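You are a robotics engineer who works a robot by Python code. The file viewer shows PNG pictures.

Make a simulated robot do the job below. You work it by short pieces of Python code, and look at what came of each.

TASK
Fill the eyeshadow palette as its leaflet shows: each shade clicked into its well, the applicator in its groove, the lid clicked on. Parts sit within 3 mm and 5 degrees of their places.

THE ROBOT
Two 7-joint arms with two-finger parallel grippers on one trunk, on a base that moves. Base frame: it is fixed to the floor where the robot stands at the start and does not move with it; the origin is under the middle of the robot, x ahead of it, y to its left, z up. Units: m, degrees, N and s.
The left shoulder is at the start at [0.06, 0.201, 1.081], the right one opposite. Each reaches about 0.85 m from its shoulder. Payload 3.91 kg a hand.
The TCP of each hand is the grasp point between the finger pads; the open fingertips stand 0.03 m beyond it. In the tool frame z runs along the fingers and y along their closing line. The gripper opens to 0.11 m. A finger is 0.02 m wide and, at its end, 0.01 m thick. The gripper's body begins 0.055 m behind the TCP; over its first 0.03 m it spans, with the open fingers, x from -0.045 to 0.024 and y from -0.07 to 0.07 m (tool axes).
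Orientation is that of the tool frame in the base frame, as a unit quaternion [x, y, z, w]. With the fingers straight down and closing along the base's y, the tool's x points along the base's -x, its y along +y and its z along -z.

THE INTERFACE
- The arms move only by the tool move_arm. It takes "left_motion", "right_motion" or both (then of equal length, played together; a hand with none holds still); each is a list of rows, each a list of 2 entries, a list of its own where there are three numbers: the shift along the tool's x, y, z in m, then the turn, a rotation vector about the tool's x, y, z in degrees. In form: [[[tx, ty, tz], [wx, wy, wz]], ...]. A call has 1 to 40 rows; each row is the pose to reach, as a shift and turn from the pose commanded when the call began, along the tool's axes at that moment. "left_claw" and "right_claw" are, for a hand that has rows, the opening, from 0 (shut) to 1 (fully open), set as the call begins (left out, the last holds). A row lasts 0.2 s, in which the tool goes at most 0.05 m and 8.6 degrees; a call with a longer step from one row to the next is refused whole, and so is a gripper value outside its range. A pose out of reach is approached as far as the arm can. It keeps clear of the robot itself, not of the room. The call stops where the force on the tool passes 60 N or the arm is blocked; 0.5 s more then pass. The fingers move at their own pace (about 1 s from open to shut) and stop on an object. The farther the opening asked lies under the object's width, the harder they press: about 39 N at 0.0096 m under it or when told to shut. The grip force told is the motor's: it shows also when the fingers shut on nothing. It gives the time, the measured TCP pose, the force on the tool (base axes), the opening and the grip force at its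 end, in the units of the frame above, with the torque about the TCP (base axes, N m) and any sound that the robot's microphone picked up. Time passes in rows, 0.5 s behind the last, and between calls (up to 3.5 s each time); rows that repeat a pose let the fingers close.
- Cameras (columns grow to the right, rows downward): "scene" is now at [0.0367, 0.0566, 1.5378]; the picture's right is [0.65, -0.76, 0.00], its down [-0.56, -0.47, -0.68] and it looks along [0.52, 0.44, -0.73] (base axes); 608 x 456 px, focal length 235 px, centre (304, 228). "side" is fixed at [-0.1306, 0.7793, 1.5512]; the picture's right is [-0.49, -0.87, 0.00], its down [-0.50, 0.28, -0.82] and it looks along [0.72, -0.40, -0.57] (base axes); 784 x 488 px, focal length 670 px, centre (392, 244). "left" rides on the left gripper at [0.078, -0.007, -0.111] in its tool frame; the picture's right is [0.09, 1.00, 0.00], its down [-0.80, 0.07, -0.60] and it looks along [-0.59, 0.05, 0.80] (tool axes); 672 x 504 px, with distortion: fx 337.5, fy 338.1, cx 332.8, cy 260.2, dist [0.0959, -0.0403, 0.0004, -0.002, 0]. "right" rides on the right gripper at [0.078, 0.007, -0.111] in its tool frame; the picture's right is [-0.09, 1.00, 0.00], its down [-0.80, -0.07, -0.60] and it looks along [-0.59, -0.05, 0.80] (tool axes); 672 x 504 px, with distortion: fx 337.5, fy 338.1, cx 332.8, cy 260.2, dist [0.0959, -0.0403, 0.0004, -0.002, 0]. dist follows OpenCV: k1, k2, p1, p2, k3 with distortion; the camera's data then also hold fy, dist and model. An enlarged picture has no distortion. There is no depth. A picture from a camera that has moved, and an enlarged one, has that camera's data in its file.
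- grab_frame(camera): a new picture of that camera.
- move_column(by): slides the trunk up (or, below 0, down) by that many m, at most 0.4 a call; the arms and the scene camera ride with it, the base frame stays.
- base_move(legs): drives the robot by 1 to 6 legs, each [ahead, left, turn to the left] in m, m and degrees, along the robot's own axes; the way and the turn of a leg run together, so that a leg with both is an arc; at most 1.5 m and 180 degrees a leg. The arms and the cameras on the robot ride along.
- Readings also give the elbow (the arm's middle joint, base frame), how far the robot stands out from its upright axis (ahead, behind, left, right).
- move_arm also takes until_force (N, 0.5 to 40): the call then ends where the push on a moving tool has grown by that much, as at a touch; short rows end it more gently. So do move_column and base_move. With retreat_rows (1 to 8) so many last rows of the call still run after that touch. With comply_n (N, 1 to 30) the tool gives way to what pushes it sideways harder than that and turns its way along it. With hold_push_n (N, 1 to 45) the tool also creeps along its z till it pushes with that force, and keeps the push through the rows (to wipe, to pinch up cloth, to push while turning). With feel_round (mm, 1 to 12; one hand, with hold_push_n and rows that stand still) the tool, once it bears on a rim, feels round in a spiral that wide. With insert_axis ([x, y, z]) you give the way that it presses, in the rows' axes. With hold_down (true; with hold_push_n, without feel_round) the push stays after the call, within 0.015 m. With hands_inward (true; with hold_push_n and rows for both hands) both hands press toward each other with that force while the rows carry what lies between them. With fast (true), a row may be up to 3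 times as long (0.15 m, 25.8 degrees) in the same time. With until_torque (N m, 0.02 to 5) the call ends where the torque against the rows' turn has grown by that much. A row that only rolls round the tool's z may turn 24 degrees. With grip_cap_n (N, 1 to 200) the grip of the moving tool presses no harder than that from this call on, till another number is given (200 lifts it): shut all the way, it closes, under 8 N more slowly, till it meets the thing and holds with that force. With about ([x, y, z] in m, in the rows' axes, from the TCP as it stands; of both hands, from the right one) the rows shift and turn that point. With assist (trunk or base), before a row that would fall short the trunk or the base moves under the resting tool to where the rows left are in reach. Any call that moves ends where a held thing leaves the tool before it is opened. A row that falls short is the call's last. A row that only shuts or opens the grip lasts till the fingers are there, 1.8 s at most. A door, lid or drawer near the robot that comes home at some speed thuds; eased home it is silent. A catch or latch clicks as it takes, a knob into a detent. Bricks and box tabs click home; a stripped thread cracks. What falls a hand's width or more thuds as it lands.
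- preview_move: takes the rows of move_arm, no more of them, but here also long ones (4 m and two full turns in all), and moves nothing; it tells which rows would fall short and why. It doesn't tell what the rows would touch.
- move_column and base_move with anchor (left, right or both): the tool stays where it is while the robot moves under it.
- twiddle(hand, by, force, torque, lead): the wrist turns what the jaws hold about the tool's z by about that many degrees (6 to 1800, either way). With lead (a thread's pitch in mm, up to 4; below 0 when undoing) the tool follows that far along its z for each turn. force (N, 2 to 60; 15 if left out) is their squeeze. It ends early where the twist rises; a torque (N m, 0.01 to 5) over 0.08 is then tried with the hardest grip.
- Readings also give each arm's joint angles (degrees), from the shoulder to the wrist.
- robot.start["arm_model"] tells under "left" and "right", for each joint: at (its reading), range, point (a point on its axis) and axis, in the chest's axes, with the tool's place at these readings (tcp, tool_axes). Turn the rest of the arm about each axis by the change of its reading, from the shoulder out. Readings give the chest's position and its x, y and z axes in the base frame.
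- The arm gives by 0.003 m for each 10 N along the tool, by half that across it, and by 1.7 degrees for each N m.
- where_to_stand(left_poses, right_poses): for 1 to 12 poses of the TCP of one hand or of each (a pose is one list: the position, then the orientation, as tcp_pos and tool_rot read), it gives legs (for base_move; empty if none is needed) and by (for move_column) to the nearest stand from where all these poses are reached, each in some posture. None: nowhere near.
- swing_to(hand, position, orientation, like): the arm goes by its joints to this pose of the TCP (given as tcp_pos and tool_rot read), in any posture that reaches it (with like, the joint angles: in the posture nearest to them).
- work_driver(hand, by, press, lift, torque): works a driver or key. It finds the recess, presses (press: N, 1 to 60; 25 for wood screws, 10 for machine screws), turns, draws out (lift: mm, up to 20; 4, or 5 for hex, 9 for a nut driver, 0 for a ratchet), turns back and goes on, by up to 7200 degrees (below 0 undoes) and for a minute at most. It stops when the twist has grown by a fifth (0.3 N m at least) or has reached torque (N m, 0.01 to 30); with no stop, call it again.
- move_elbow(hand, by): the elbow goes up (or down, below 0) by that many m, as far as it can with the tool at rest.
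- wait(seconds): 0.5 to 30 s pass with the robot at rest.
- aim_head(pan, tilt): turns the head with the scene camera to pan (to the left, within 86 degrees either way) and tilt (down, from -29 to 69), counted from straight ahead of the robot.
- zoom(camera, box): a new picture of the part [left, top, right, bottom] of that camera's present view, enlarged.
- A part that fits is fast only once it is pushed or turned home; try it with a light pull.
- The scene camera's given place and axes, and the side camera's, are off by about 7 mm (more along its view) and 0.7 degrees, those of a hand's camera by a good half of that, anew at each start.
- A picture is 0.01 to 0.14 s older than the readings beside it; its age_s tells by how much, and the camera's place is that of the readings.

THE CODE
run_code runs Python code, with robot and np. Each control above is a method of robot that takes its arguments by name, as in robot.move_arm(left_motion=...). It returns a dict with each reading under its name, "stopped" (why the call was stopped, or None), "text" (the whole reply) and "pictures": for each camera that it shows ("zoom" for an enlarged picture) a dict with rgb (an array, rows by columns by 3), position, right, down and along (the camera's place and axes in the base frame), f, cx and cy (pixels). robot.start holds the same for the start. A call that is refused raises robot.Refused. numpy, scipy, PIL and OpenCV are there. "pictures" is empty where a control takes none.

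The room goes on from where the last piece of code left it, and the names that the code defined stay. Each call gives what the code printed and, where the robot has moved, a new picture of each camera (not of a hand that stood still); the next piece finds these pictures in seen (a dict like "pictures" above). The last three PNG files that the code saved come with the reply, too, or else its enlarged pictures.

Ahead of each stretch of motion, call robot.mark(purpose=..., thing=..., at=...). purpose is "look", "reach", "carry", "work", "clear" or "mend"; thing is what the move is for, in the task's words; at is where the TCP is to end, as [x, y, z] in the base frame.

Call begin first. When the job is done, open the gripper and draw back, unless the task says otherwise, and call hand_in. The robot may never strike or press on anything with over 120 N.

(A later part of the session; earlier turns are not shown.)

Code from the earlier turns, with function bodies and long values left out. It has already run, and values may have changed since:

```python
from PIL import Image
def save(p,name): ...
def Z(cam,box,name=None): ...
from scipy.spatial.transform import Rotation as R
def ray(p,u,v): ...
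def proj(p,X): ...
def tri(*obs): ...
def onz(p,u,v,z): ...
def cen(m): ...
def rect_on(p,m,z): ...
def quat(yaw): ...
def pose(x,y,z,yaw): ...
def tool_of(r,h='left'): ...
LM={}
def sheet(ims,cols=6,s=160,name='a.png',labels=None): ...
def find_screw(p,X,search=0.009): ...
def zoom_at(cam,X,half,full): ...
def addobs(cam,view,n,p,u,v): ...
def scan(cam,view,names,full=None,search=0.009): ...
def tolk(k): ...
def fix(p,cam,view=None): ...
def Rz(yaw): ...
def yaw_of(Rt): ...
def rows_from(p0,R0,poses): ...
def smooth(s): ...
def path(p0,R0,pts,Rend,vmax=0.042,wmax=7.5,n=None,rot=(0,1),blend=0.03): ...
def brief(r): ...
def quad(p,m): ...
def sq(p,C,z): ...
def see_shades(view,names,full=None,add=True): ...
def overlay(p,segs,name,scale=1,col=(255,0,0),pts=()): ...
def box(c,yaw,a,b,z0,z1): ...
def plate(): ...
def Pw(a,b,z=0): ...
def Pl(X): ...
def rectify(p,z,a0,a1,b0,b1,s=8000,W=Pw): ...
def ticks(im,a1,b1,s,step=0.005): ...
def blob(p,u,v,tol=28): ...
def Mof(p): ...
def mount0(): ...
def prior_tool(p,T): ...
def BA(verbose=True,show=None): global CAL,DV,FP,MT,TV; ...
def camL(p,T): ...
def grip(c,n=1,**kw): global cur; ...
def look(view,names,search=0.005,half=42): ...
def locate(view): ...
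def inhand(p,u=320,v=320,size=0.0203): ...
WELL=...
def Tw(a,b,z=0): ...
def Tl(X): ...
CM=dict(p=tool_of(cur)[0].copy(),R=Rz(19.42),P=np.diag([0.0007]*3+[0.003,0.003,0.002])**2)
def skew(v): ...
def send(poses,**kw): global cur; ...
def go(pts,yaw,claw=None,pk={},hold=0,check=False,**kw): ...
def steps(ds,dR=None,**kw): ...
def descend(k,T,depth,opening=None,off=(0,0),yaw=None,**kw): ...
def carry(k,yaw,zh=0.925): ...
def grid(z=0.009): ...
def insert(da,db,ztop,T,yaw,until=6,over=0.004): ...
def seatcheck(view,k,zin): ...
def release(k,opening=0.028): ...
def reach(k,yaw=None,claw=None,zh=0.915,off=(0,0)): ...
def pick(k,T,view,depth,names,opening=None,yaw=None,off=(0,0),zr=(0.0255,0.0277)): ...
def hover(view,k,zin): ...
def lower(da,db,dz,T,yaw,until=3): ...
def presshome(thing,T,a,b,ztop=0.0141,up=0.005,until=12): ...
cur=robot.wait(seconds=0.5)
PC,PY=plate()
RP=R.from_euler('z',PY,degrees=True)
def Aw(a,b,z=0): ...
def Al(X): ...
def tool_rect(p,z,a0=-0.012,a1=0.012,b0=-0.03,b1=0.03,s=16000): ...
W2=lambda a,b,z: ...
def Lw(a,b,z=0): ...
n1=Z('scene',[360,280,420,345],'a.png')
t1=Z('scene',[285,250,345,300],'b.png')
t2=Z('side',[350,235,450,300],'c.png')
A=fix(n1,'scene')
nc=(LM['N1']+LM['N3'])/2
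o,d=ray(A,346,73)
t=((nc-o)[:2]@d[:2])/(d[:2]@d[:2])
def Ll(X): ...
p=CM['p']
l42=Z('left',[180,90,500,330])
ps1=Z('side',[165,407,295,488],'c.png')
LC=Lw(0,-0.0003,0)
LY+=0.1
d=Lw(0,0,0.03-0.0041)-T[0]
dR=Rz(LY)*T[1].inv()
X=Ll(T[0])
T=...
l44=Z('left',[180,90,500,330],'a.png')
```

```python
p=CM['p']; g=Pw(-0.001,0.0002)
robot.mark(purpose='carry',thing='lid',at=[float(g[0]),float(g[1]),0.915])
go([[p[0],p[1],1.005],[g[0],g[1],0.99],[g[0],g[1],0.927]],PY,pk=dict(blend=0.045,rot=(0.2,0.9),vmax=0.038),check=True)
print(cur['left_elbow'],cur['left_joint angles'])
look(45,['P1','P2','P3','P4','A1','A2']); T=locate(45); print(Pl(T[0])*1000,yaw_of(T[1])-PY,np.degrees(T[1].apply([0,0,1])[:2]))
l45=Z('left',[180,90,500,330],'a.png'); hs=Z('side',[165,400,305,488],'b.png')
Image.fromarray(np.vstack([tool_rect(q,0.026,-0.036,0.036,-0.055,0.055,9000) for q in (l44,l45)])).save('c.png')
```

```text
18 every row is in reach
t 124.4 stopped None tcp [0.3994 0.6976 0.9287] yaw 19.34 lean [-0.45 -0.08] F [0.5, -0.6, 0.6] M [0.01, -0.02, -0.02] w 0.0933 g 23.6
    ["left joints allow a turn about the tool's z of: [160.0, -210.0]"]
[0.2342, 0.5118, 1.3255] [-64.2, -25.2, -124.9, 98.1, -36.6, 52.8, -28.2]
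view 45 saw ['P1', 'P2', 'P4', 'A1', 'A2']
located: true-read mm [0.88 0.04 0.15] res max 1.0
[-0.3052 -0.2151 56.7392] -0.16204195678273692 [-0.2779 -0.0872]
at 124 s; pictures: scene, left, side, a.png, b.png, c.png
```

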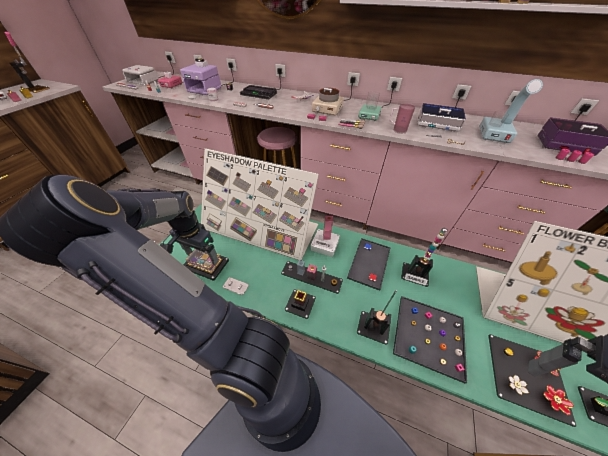

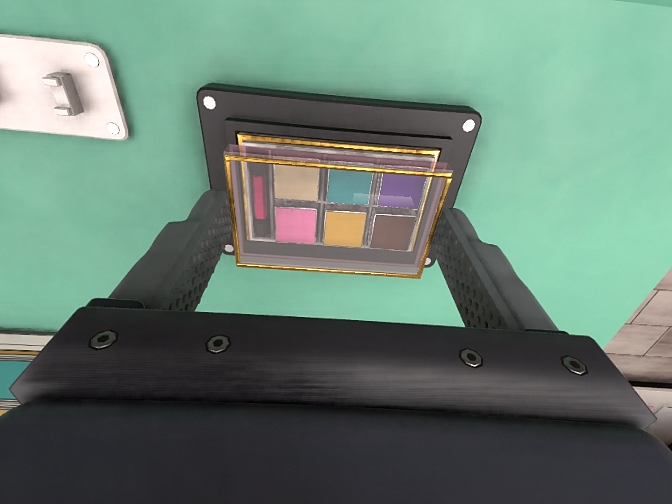

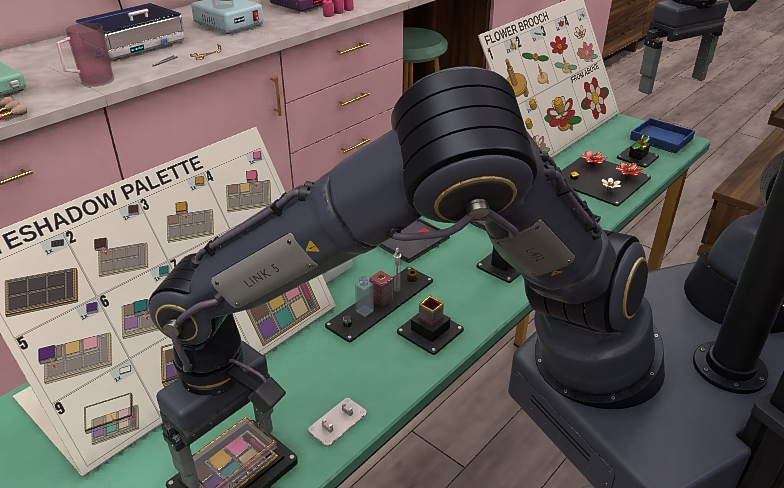

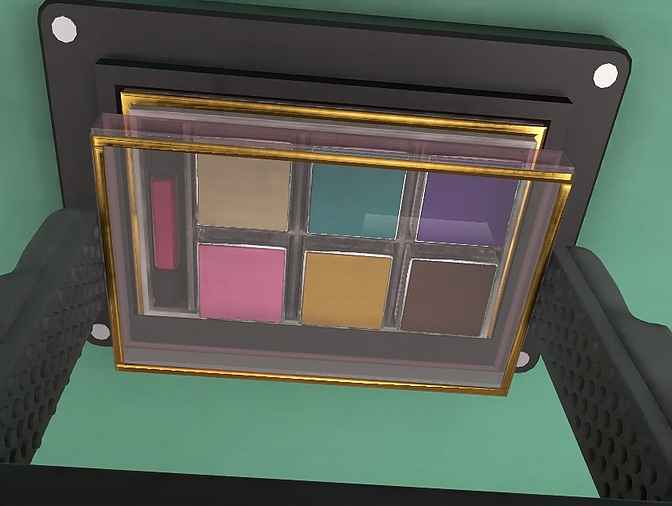

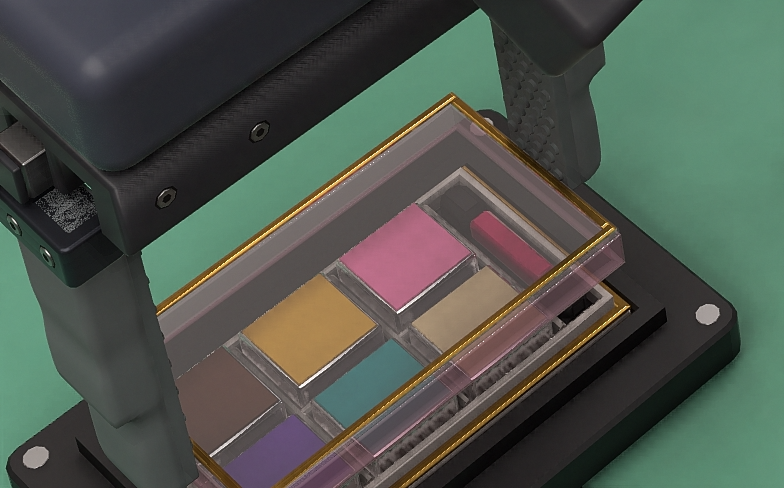

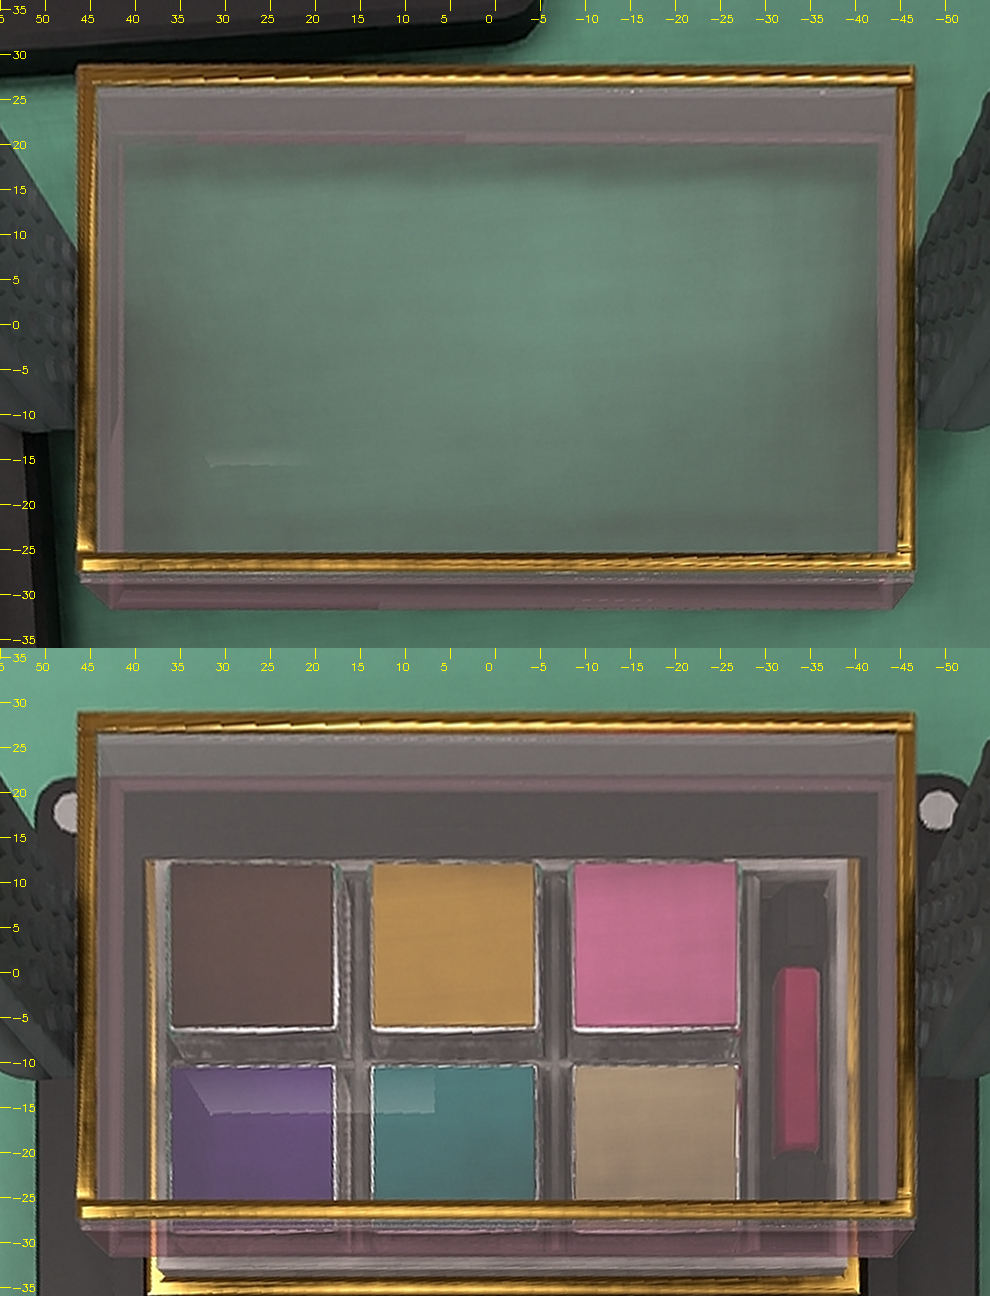

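```python
q=camL(l45,T); z2=Z('left',[230,130,450,295]); q=camL(z2,T)
A=fix(hs,'side')
for k in ['brown','gold','pink']:
    u,v=proj(q,Pw(*WELL[k],0.0141))[0]
    try:
        C,mid=quad(z2,blob(z2,u,v)); c,l,a=sq(q,C,PC[2]+0.0140); print(k,(Pl(c)[:2]-WELL[k])*1000,l,round(a-PY,2))
    except Exception as e: print(k,e)
for k in ['gold','pink','beige','teal','brown']:
    B=fix(ps1,'side'); u,v=proj(B,Pw(*WELL[k],0.0141))[0]
    C,mid=quad(ps1,blob(ps1,u,v)); c,l,a=sq(B,C,PC[2]+0.0140); print('side',k,(Pl(c)[:2]-WELL[k])*1000,l,round(a-PY,2))
X=T[0]+T[1].apply([-0.0007,-0.00015,0.0261]); print('lid',Pl(X)*1000)
overlay(A,box(X,yaw_of(T[1]),0.0911,0.0544,X[2],X[2])[:0]+box(X,yaw_of(T[1]),0.0544,0.0911,X[2],X[2])[:1]+box(X,yaw_of(T[1]),0.0572,0.0938,X[2]-0.0113,X[2]-0.0113)[:1],'a.png',2)
Image.fromarray(ticks(rectify(q,0.005,-0.035,0.035,-0.055,0.055,10000),0.035,0.055,10000)).save('b.png')
```

```text
brown [0.0417 0.4797] [22.61 20.16 23.49 20.22] 0.12
gold [-0.0389  0.2674] [19.98 20.05 20.13 19.86] -0.07
pink [-0.0978  0.1886] [20.09 20.1  20.1  19.93] 0.2
side gold [-0.0193  0.5183] [20.08 20.09 20.22 20.29] 0.06
side pink [-0.0478  0.3398] [20.19 20.33 20.27 20.27] 0.15
side beige [-0.2047  0.3333] [20.27 20.17 20.29 20.69] -0.28
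side teal [-0.166   0.5511] [19.96 20.04 20.2  20.12] 0.29
side brown [0.0132 0.7409] [20.06 20.23 20.23 20.28] 0.3
lid [ 0.2617 -0.3622 30.636 ]
at 124 s; pictures: a.png, b.png
```

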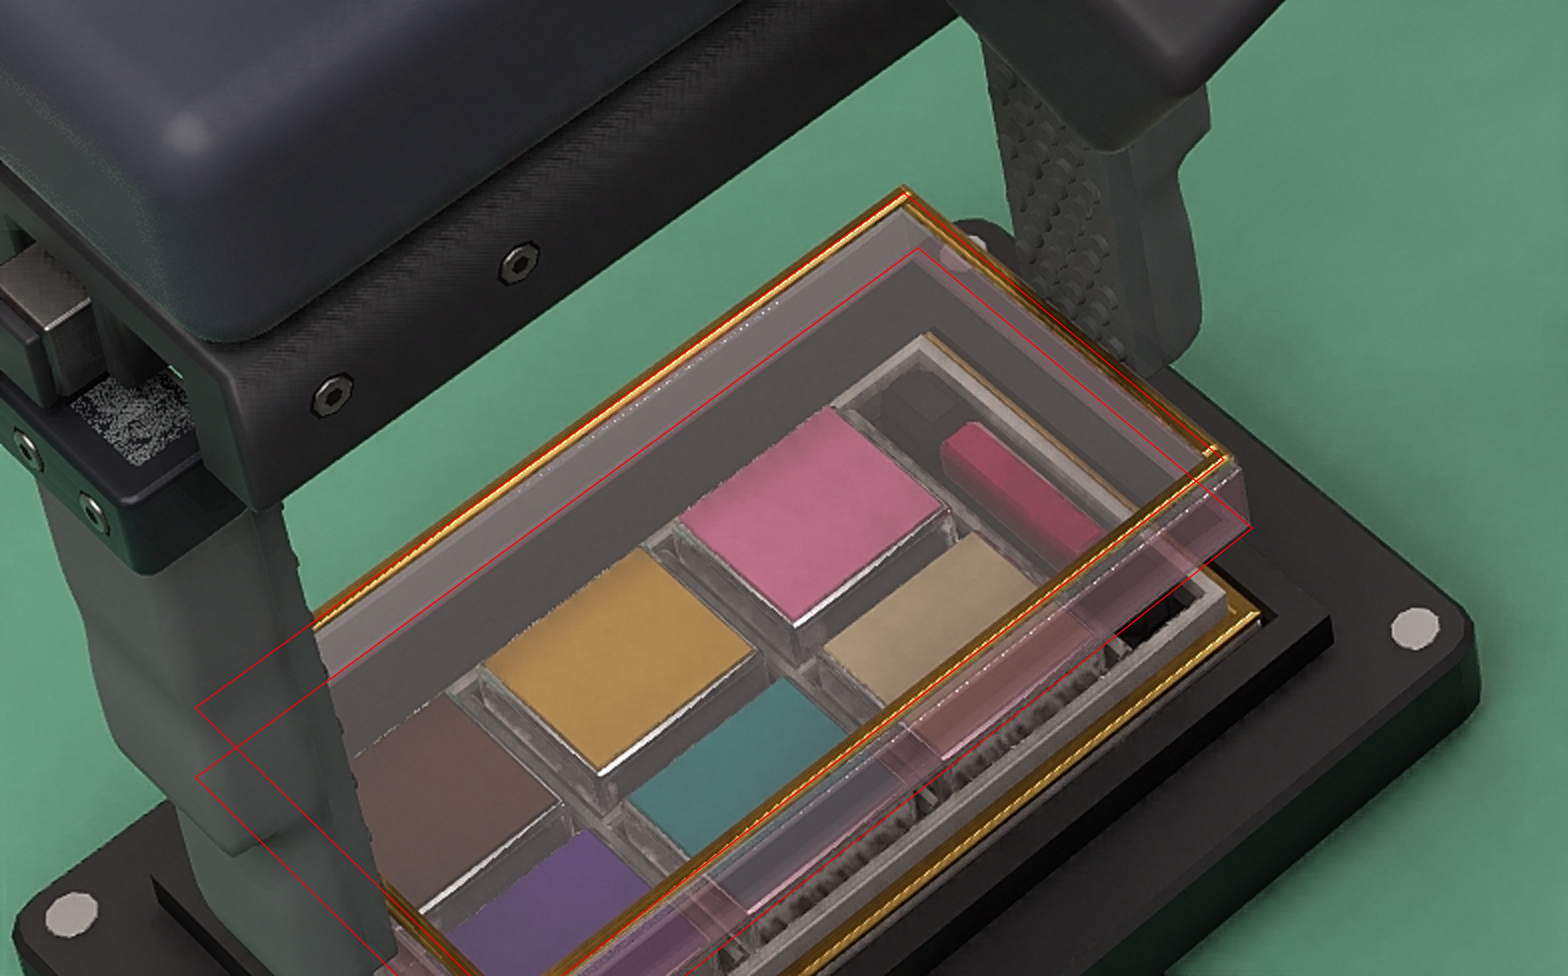

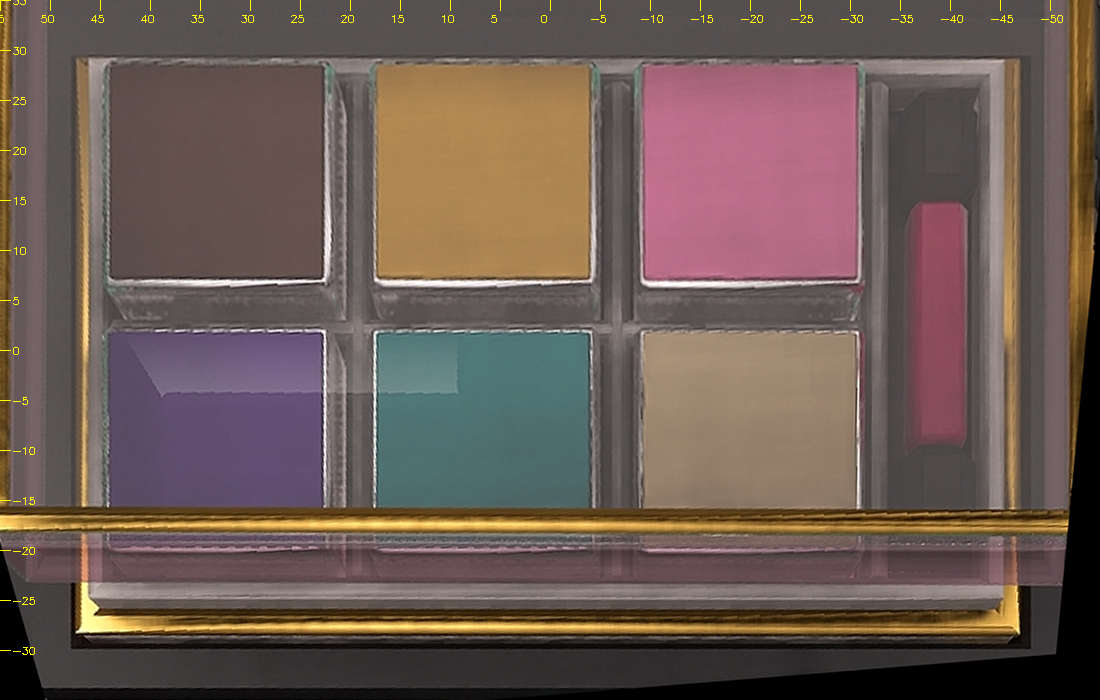

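```python
d=RP.apply([-0.0003,0.00065,0]); dR=Rz(PY)*T[1].inv(); print(np.degrees(dR.as_rotvec()))
d=d-(dR.apply(T[1].apply([0,0,0.033]))-T[1].apply([0,0,0.033]))*[1,1,0]
zs=[0.002,0.0045,0.007]+list(np.arange(0.0085,0.0181,0.0012))
steps([d+[0,0,-z] for z in zs],dR,until_force=9)
def lidcheck(view):
    look(view,['P1','P2','P3','P4']); T=locate(view)
    X=T[0]+T[1].apply([-0.0007,-0.00015,0.0261]); print('lid trim',Pl(X)*1000,yaw_of(T[1])-PY,np.degrees(T[1].apply([0,0,1])[:2]))
    l=Z('left',[180,90,500,330],'a.png'); hs=Z('side',[185,407,305,488],'b.png')
    Image.fromarray(tool_rect(l,0.026,-0.036,0.036,-0.055,0.055,9000)).save('c.png')
    return T,l,hs
T,l46,hs46=lidcheck(46)
```

```text
[ 0.0876 -0.2778  0.1621]
t 127.2 stopped stopped in row 11 (left hand): the force on the tool changed by as much as was asked; the commanded pose now lies on the row's line, as far along as the tool got tcp [0.3989 0.6979 0.915 ] yaw 19.70 lean [0.23 0.04] F [0.2, 0.7, 1.5] M [-0.01, -0.01, 0.01] w 0.0933 g 24.0
    ["left joints allow a turn about the tool's z of: [160.0, -210.0]", "stopped in row 11 (left hand): the force on the tool changed by as much as was asked; the commanded pose now lies on the row's line, as far along as the tool got"]
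view 46 saw ['P2', 'P3', 'P4']
located: true-read mm [-0.13  0.14  1.01] res max 0.2
lid trim [-0.7817  0.5129 17.7988] 0.18471398831541563 [0.2412 0.0651]
at 127 s; pictures: scene, left, side, a.png, b.png, c.png
```

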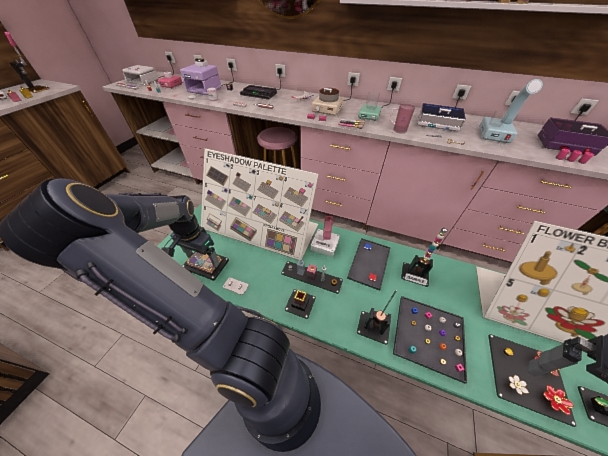

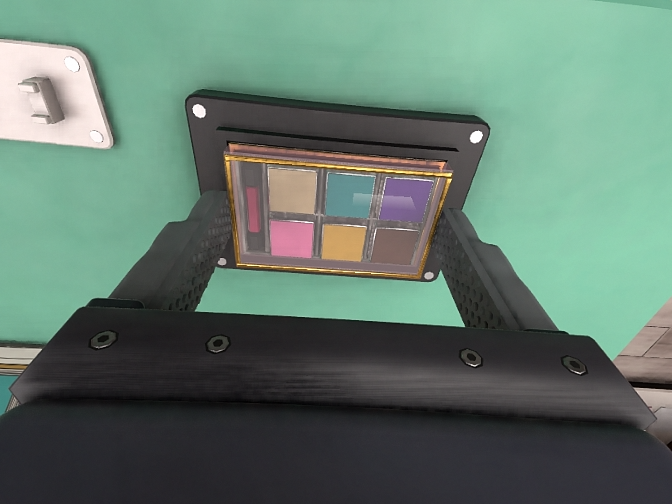

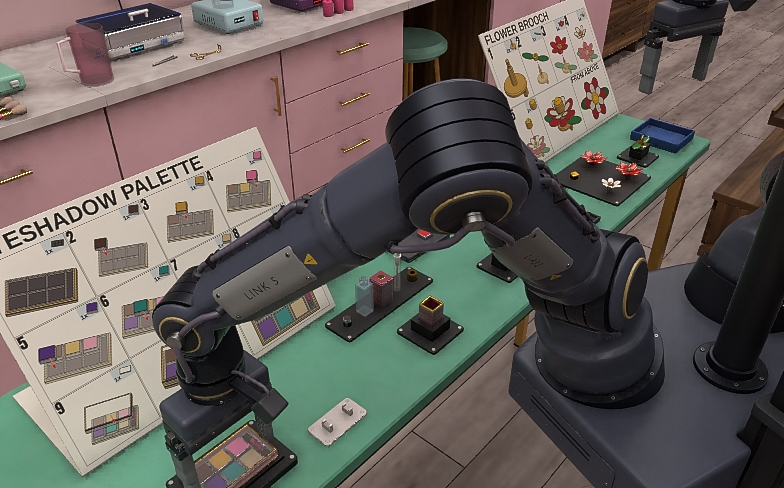

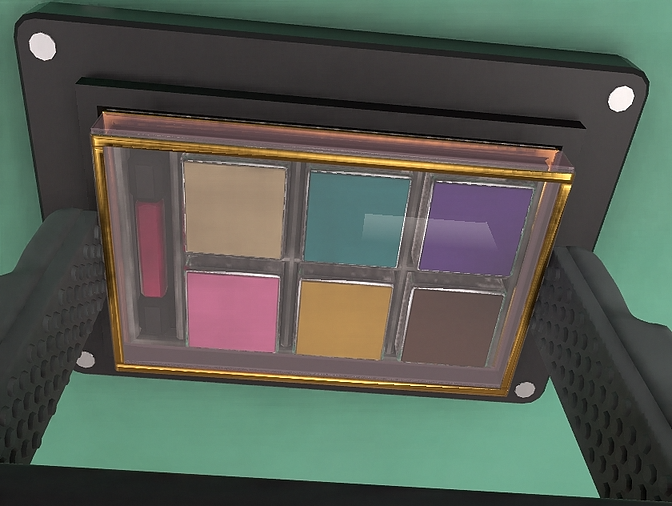

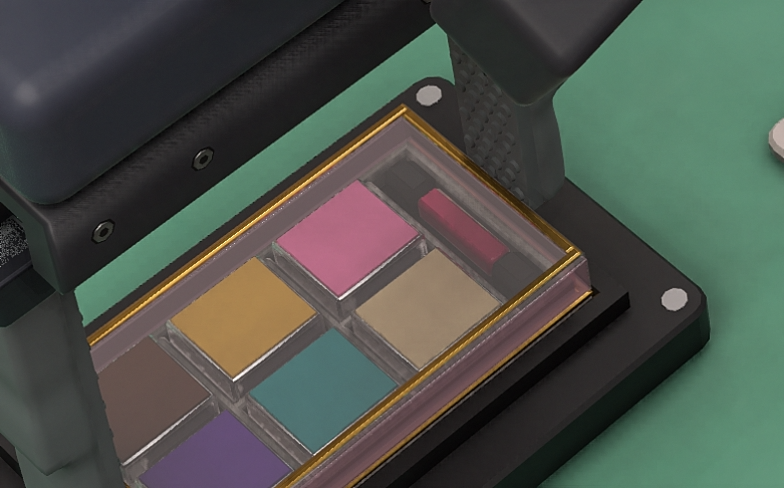

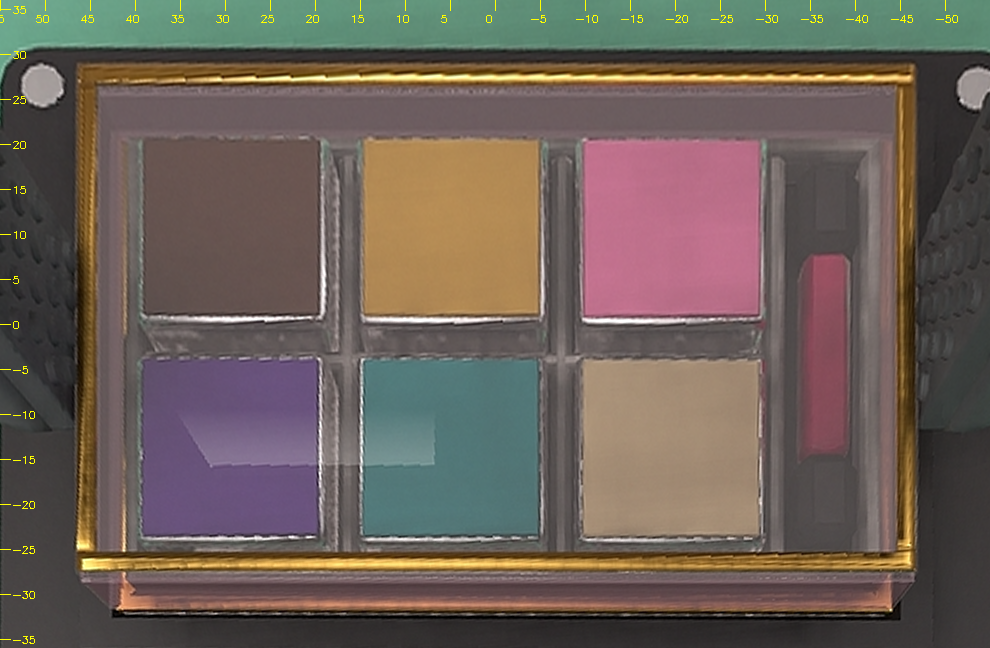

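```python
robot.mark(purpose='work',thing='lid',at=[float(x) for x in CM['p']-[0,0,0.001]])
d=RP.apply([0.0004,-0.0001,0])
steps([d+[0,0,-z] for z in np.arange(0.0012,0.0085,0.0012)],until_force=22)
T,l47,hs47=lidcheck(47)
```

```text
t 128.8 stopped None tcp [0.3987 0.6974 0.9153] yaw 19.81 lean [0.11 0.02] F [-3.0, -1.6, 21.7] M [-0.16, 0.04, 0.04] w 0.0933 g 23.5
    ["left joints allow a turn about the tool's z of: [160.0, -200.0]", 'heard: snap']
view 47 saw ['P2', 'P3', 'P4']
located: true-read mm [ 0.67  0.41 -0.6 ] res max 0.3
lid trim [-0.3255  0.1033 16.4886] 0.22268622001771732 [0.1807 0.0712]
at 129 s; pictures: scene, side, a.png, b.png, c.png
```

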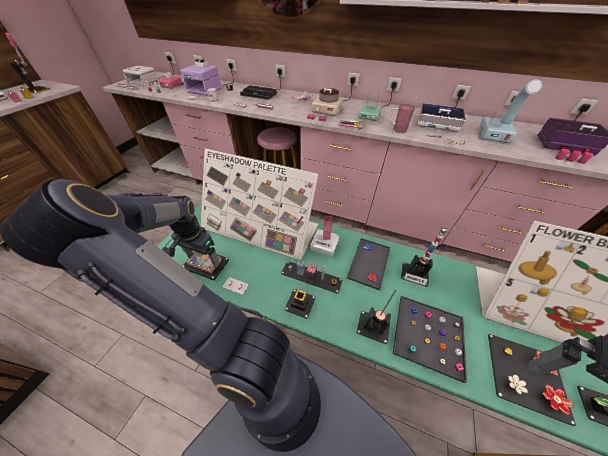

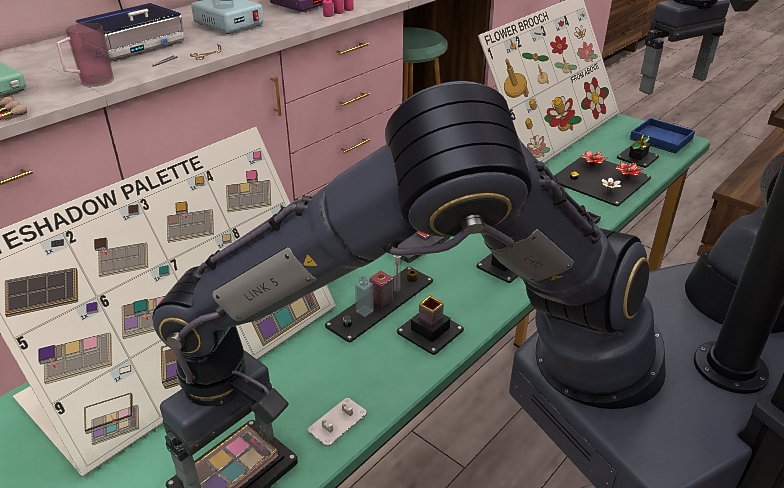

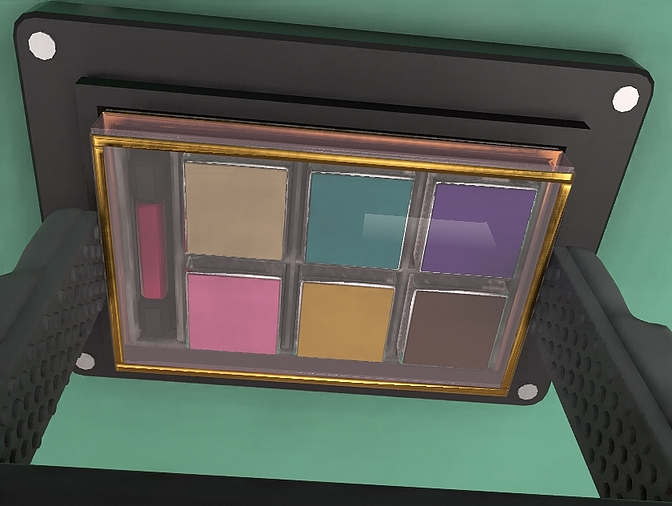

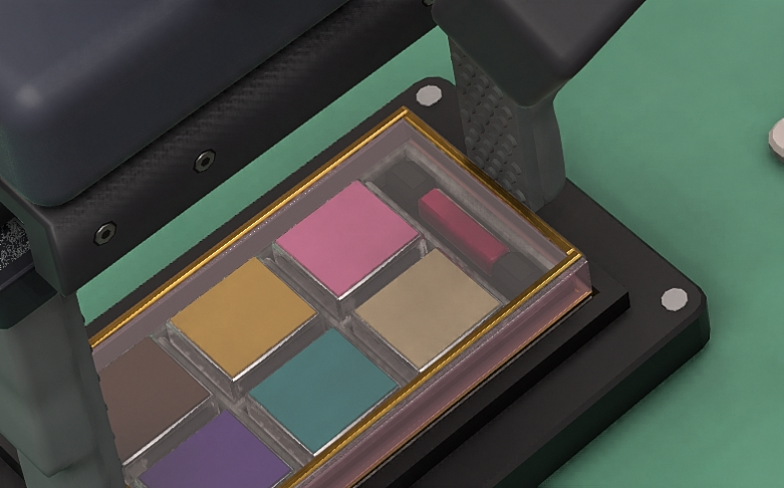

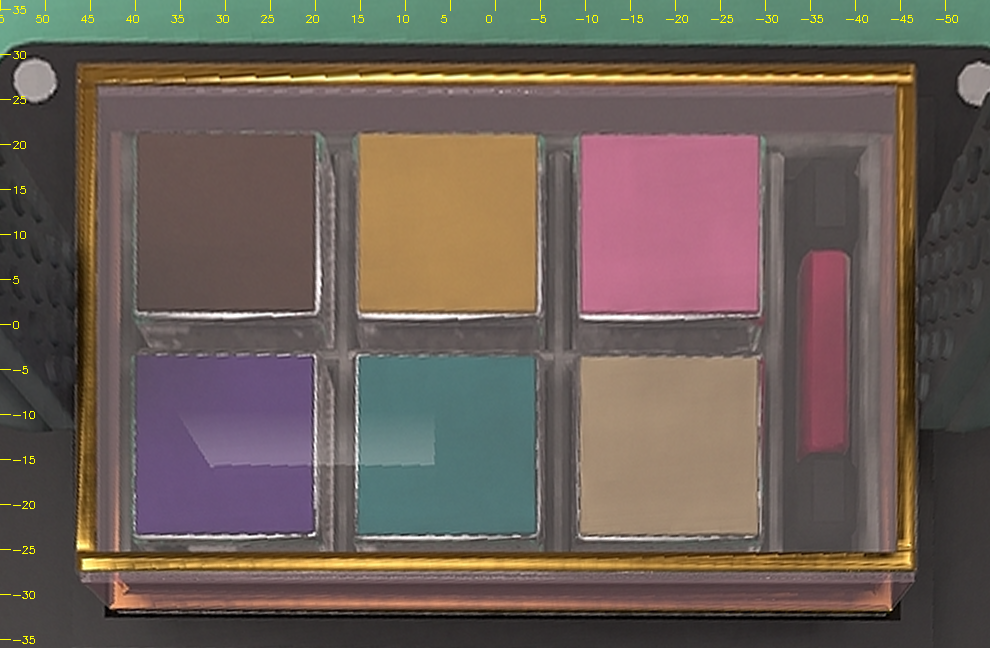

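```python
steps([[0,0,0.004],[0,0,0.007],[0,0,0.0085],[0,0,0.0085]])
T,l48,hs48=lidcheck(48)
for nm,l,h in (('pressed',l47,hs47),('pulled',l48,hs48)):
    u,v=proj(fix(h,'side'),Pw(*WELL['gold'],0.0141))[0]
    print(nm,'gold in hand cam',np.round(cen(blob(l,345,320)),1),'in side cam',np.round(cen(blob(h,u,v)),1))
```

```text
t 129.7 stopped None tcp [0.3986 0.6974 0.9155] yaw 19.81 lean [0.11 0.02] F [0.7, -0.2, -1.3] M [0.02, 0.0, -0.04] w 0.0933 g 24.3
    ["left joints allow a turn about the tool's z of: [160.0, -210.0]"]
view 48 saw ['P2', 'P3', 'P4']
located: true-read mm [ 0.65  0.41 -0.61] res max 0.2
lid trim [-0.4351  0.1249 16.6784] 0.22286785430672396 [0.1981 0.0412]
pressed gold in hand cam [343.8 321.5] in side cam [242.6 316.2]
pulled gold in hand cam [343.8 321.5] in side cam [242.6 316. ]
at 130 s; pictures: scene, side, a.png, b.png, c.png
```

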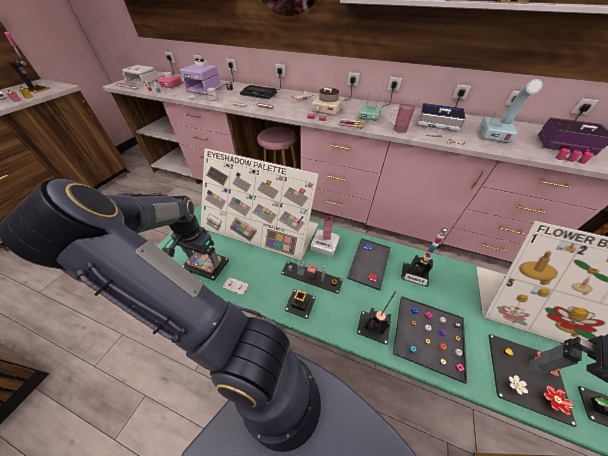

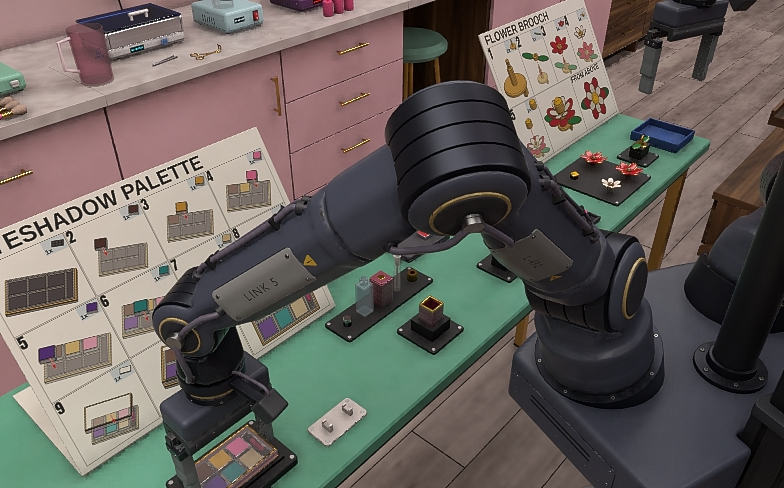

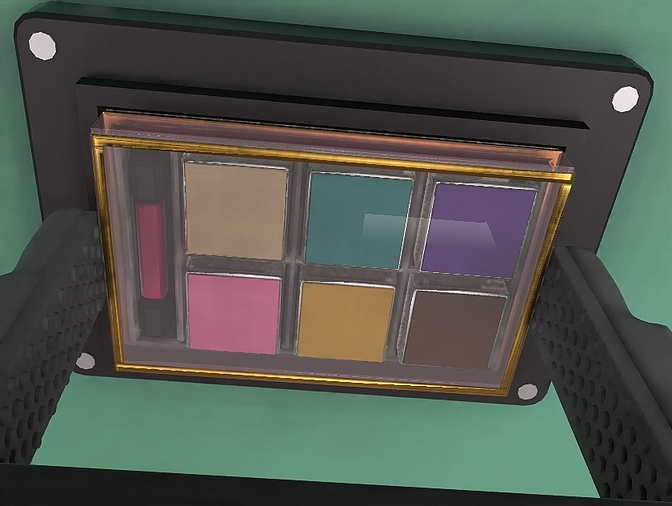

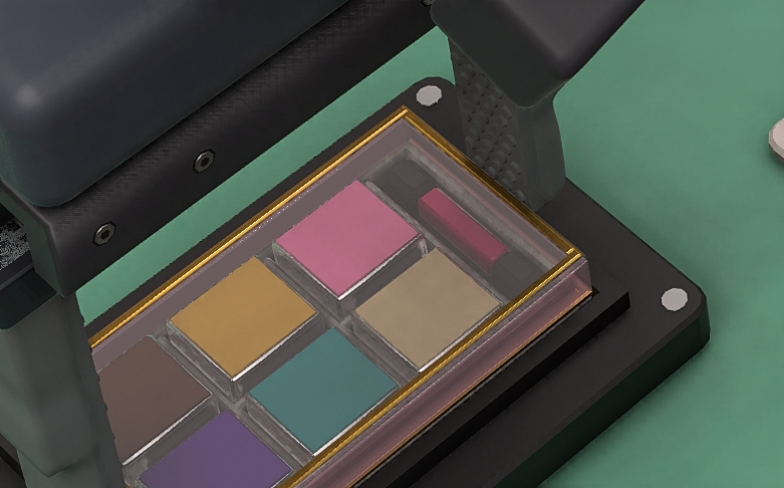

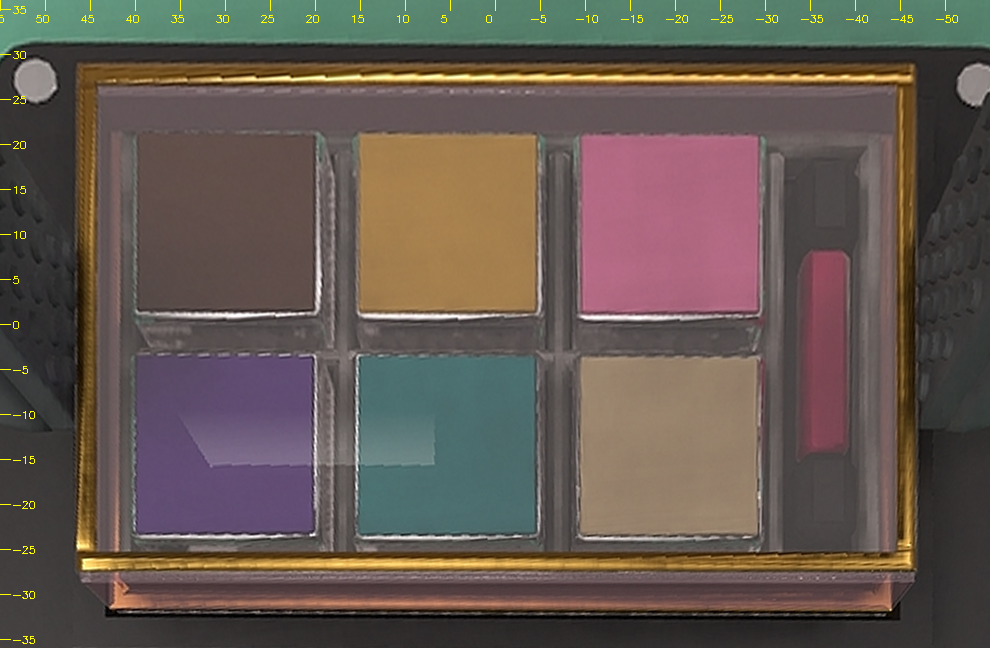

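```python
p=CM['p']; e=np.array([0.44,0.53,1.08])
robot.mark(purpose='clear',thing='lid',at=[float(x) for x in e])
grip(1.0)
p=CM['p']
go([[p[0],p[1],1.02],e],PY,pk=dict(blend=0.06),check=True)
f1=Z('side',[165,400,305,488],'a.png')
full=robot.grab_frame(camera='scene')['pictures']['scene']; f2_=zoom_at('scene',Pw(0,0,0.014),30,full); save(f2_,'b.png')
A=fix(f1,'side')
for k in ['brown','gold','pink','teal','beige']:
    u,v=proj(A,Pw(*WELL[k],0.0141))[0]
    try:
        C,mid=quad(f1,blob(f1,u,v)); c,l,a=sq(A,C,PC[2]+0.0140); print(k,((Pl(c)[:2]-WELL[k])*1000).round(2),l,round(a-PY,2))
    except Exception as ex: print(k,ex)
Z('side',[300,80,560,360],'c.png')
```

```text
t 130.5 stopped None tcp [0.3989 0.6974 0.9165] yaw 19.81 lean [0.11 0.02] F [0.3, 0.2, 0.3] M [-0.01, -0.01, -0.03] w 0.1103 g 0.1
    ["left joints allow a turn about the tool's z of: [160.0, -210.0]"]
9 every row is in reach
t 133.5 stopped None tcp [0.4401 0.5305 1.0791] yaw 19.81 lean [0.11 0.02] F [-0.1, 0.4, -0.1] M [0.01, 0.02, 0.01] w 0.1103 g 0.2
    ["left joints allow a turn about the tool's z of: [130.0, -280.0]"]
brown [-0.4   0.73] [20.21 20.16 20.45 20.32] 0.27
gold [-0.47  0.56] [20.05 20.1  20.17 20.23] 0.16
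pink [-0.46  0.36] [20.15 20.23 20.25 20.23] 0.3
teal [-0.6   0.54] [19.74 19.96 20.04 20.04] 0.29
beige [-0.61  0.32] [20.12 20.07 20.26 20.64] -0.18
at 134 s; pictures: scene, left, side, a.png, b.png, c.png
```

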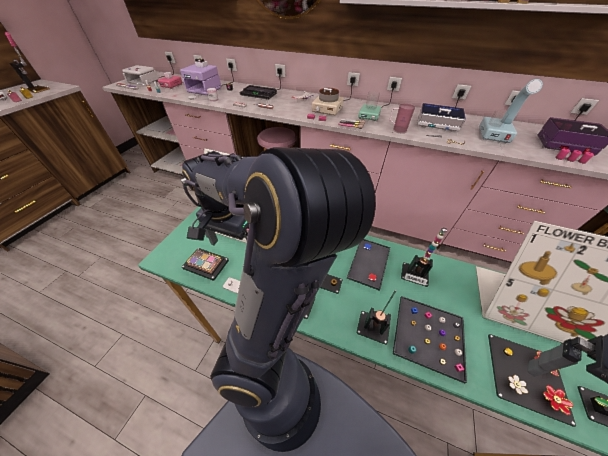

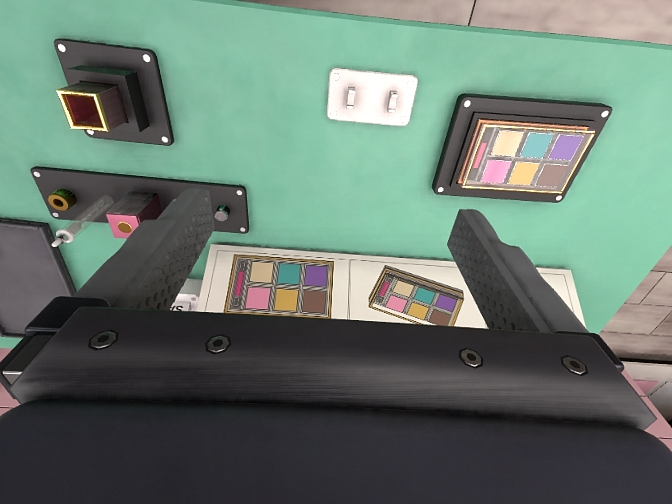

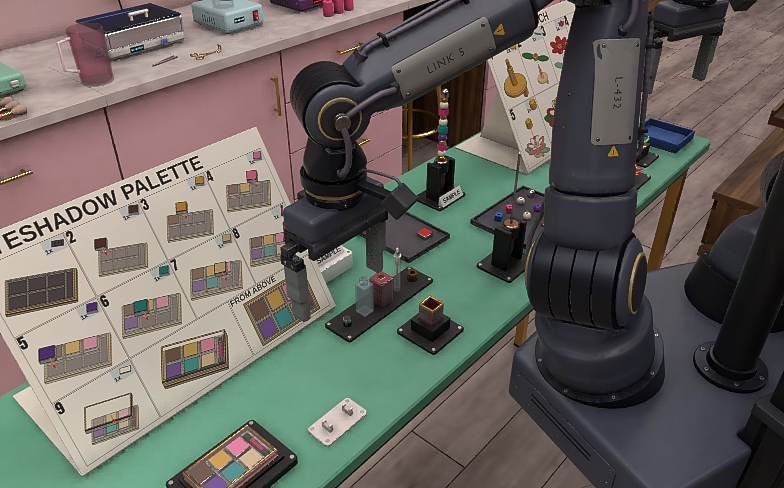

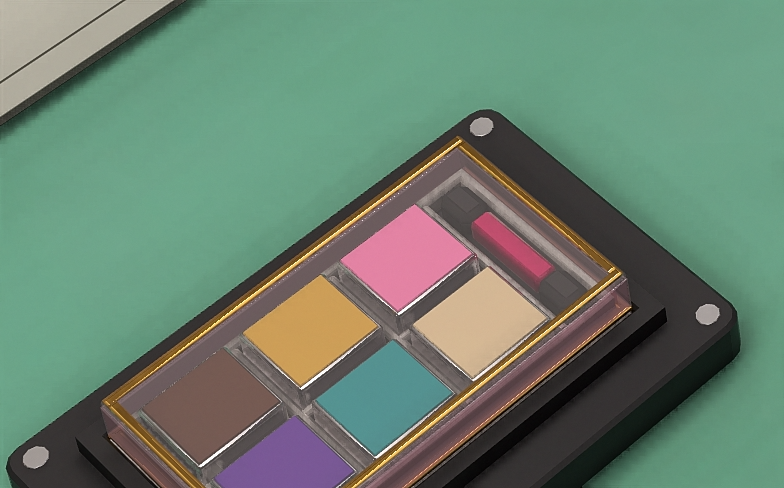

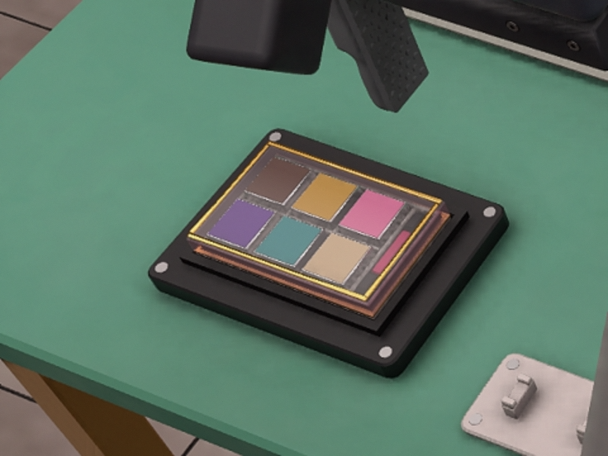

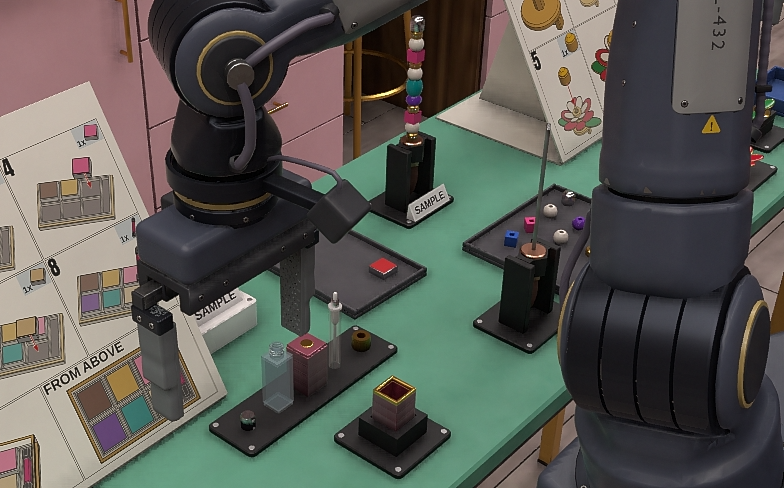

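Request:
hand_in()

```text
Handed in.
```

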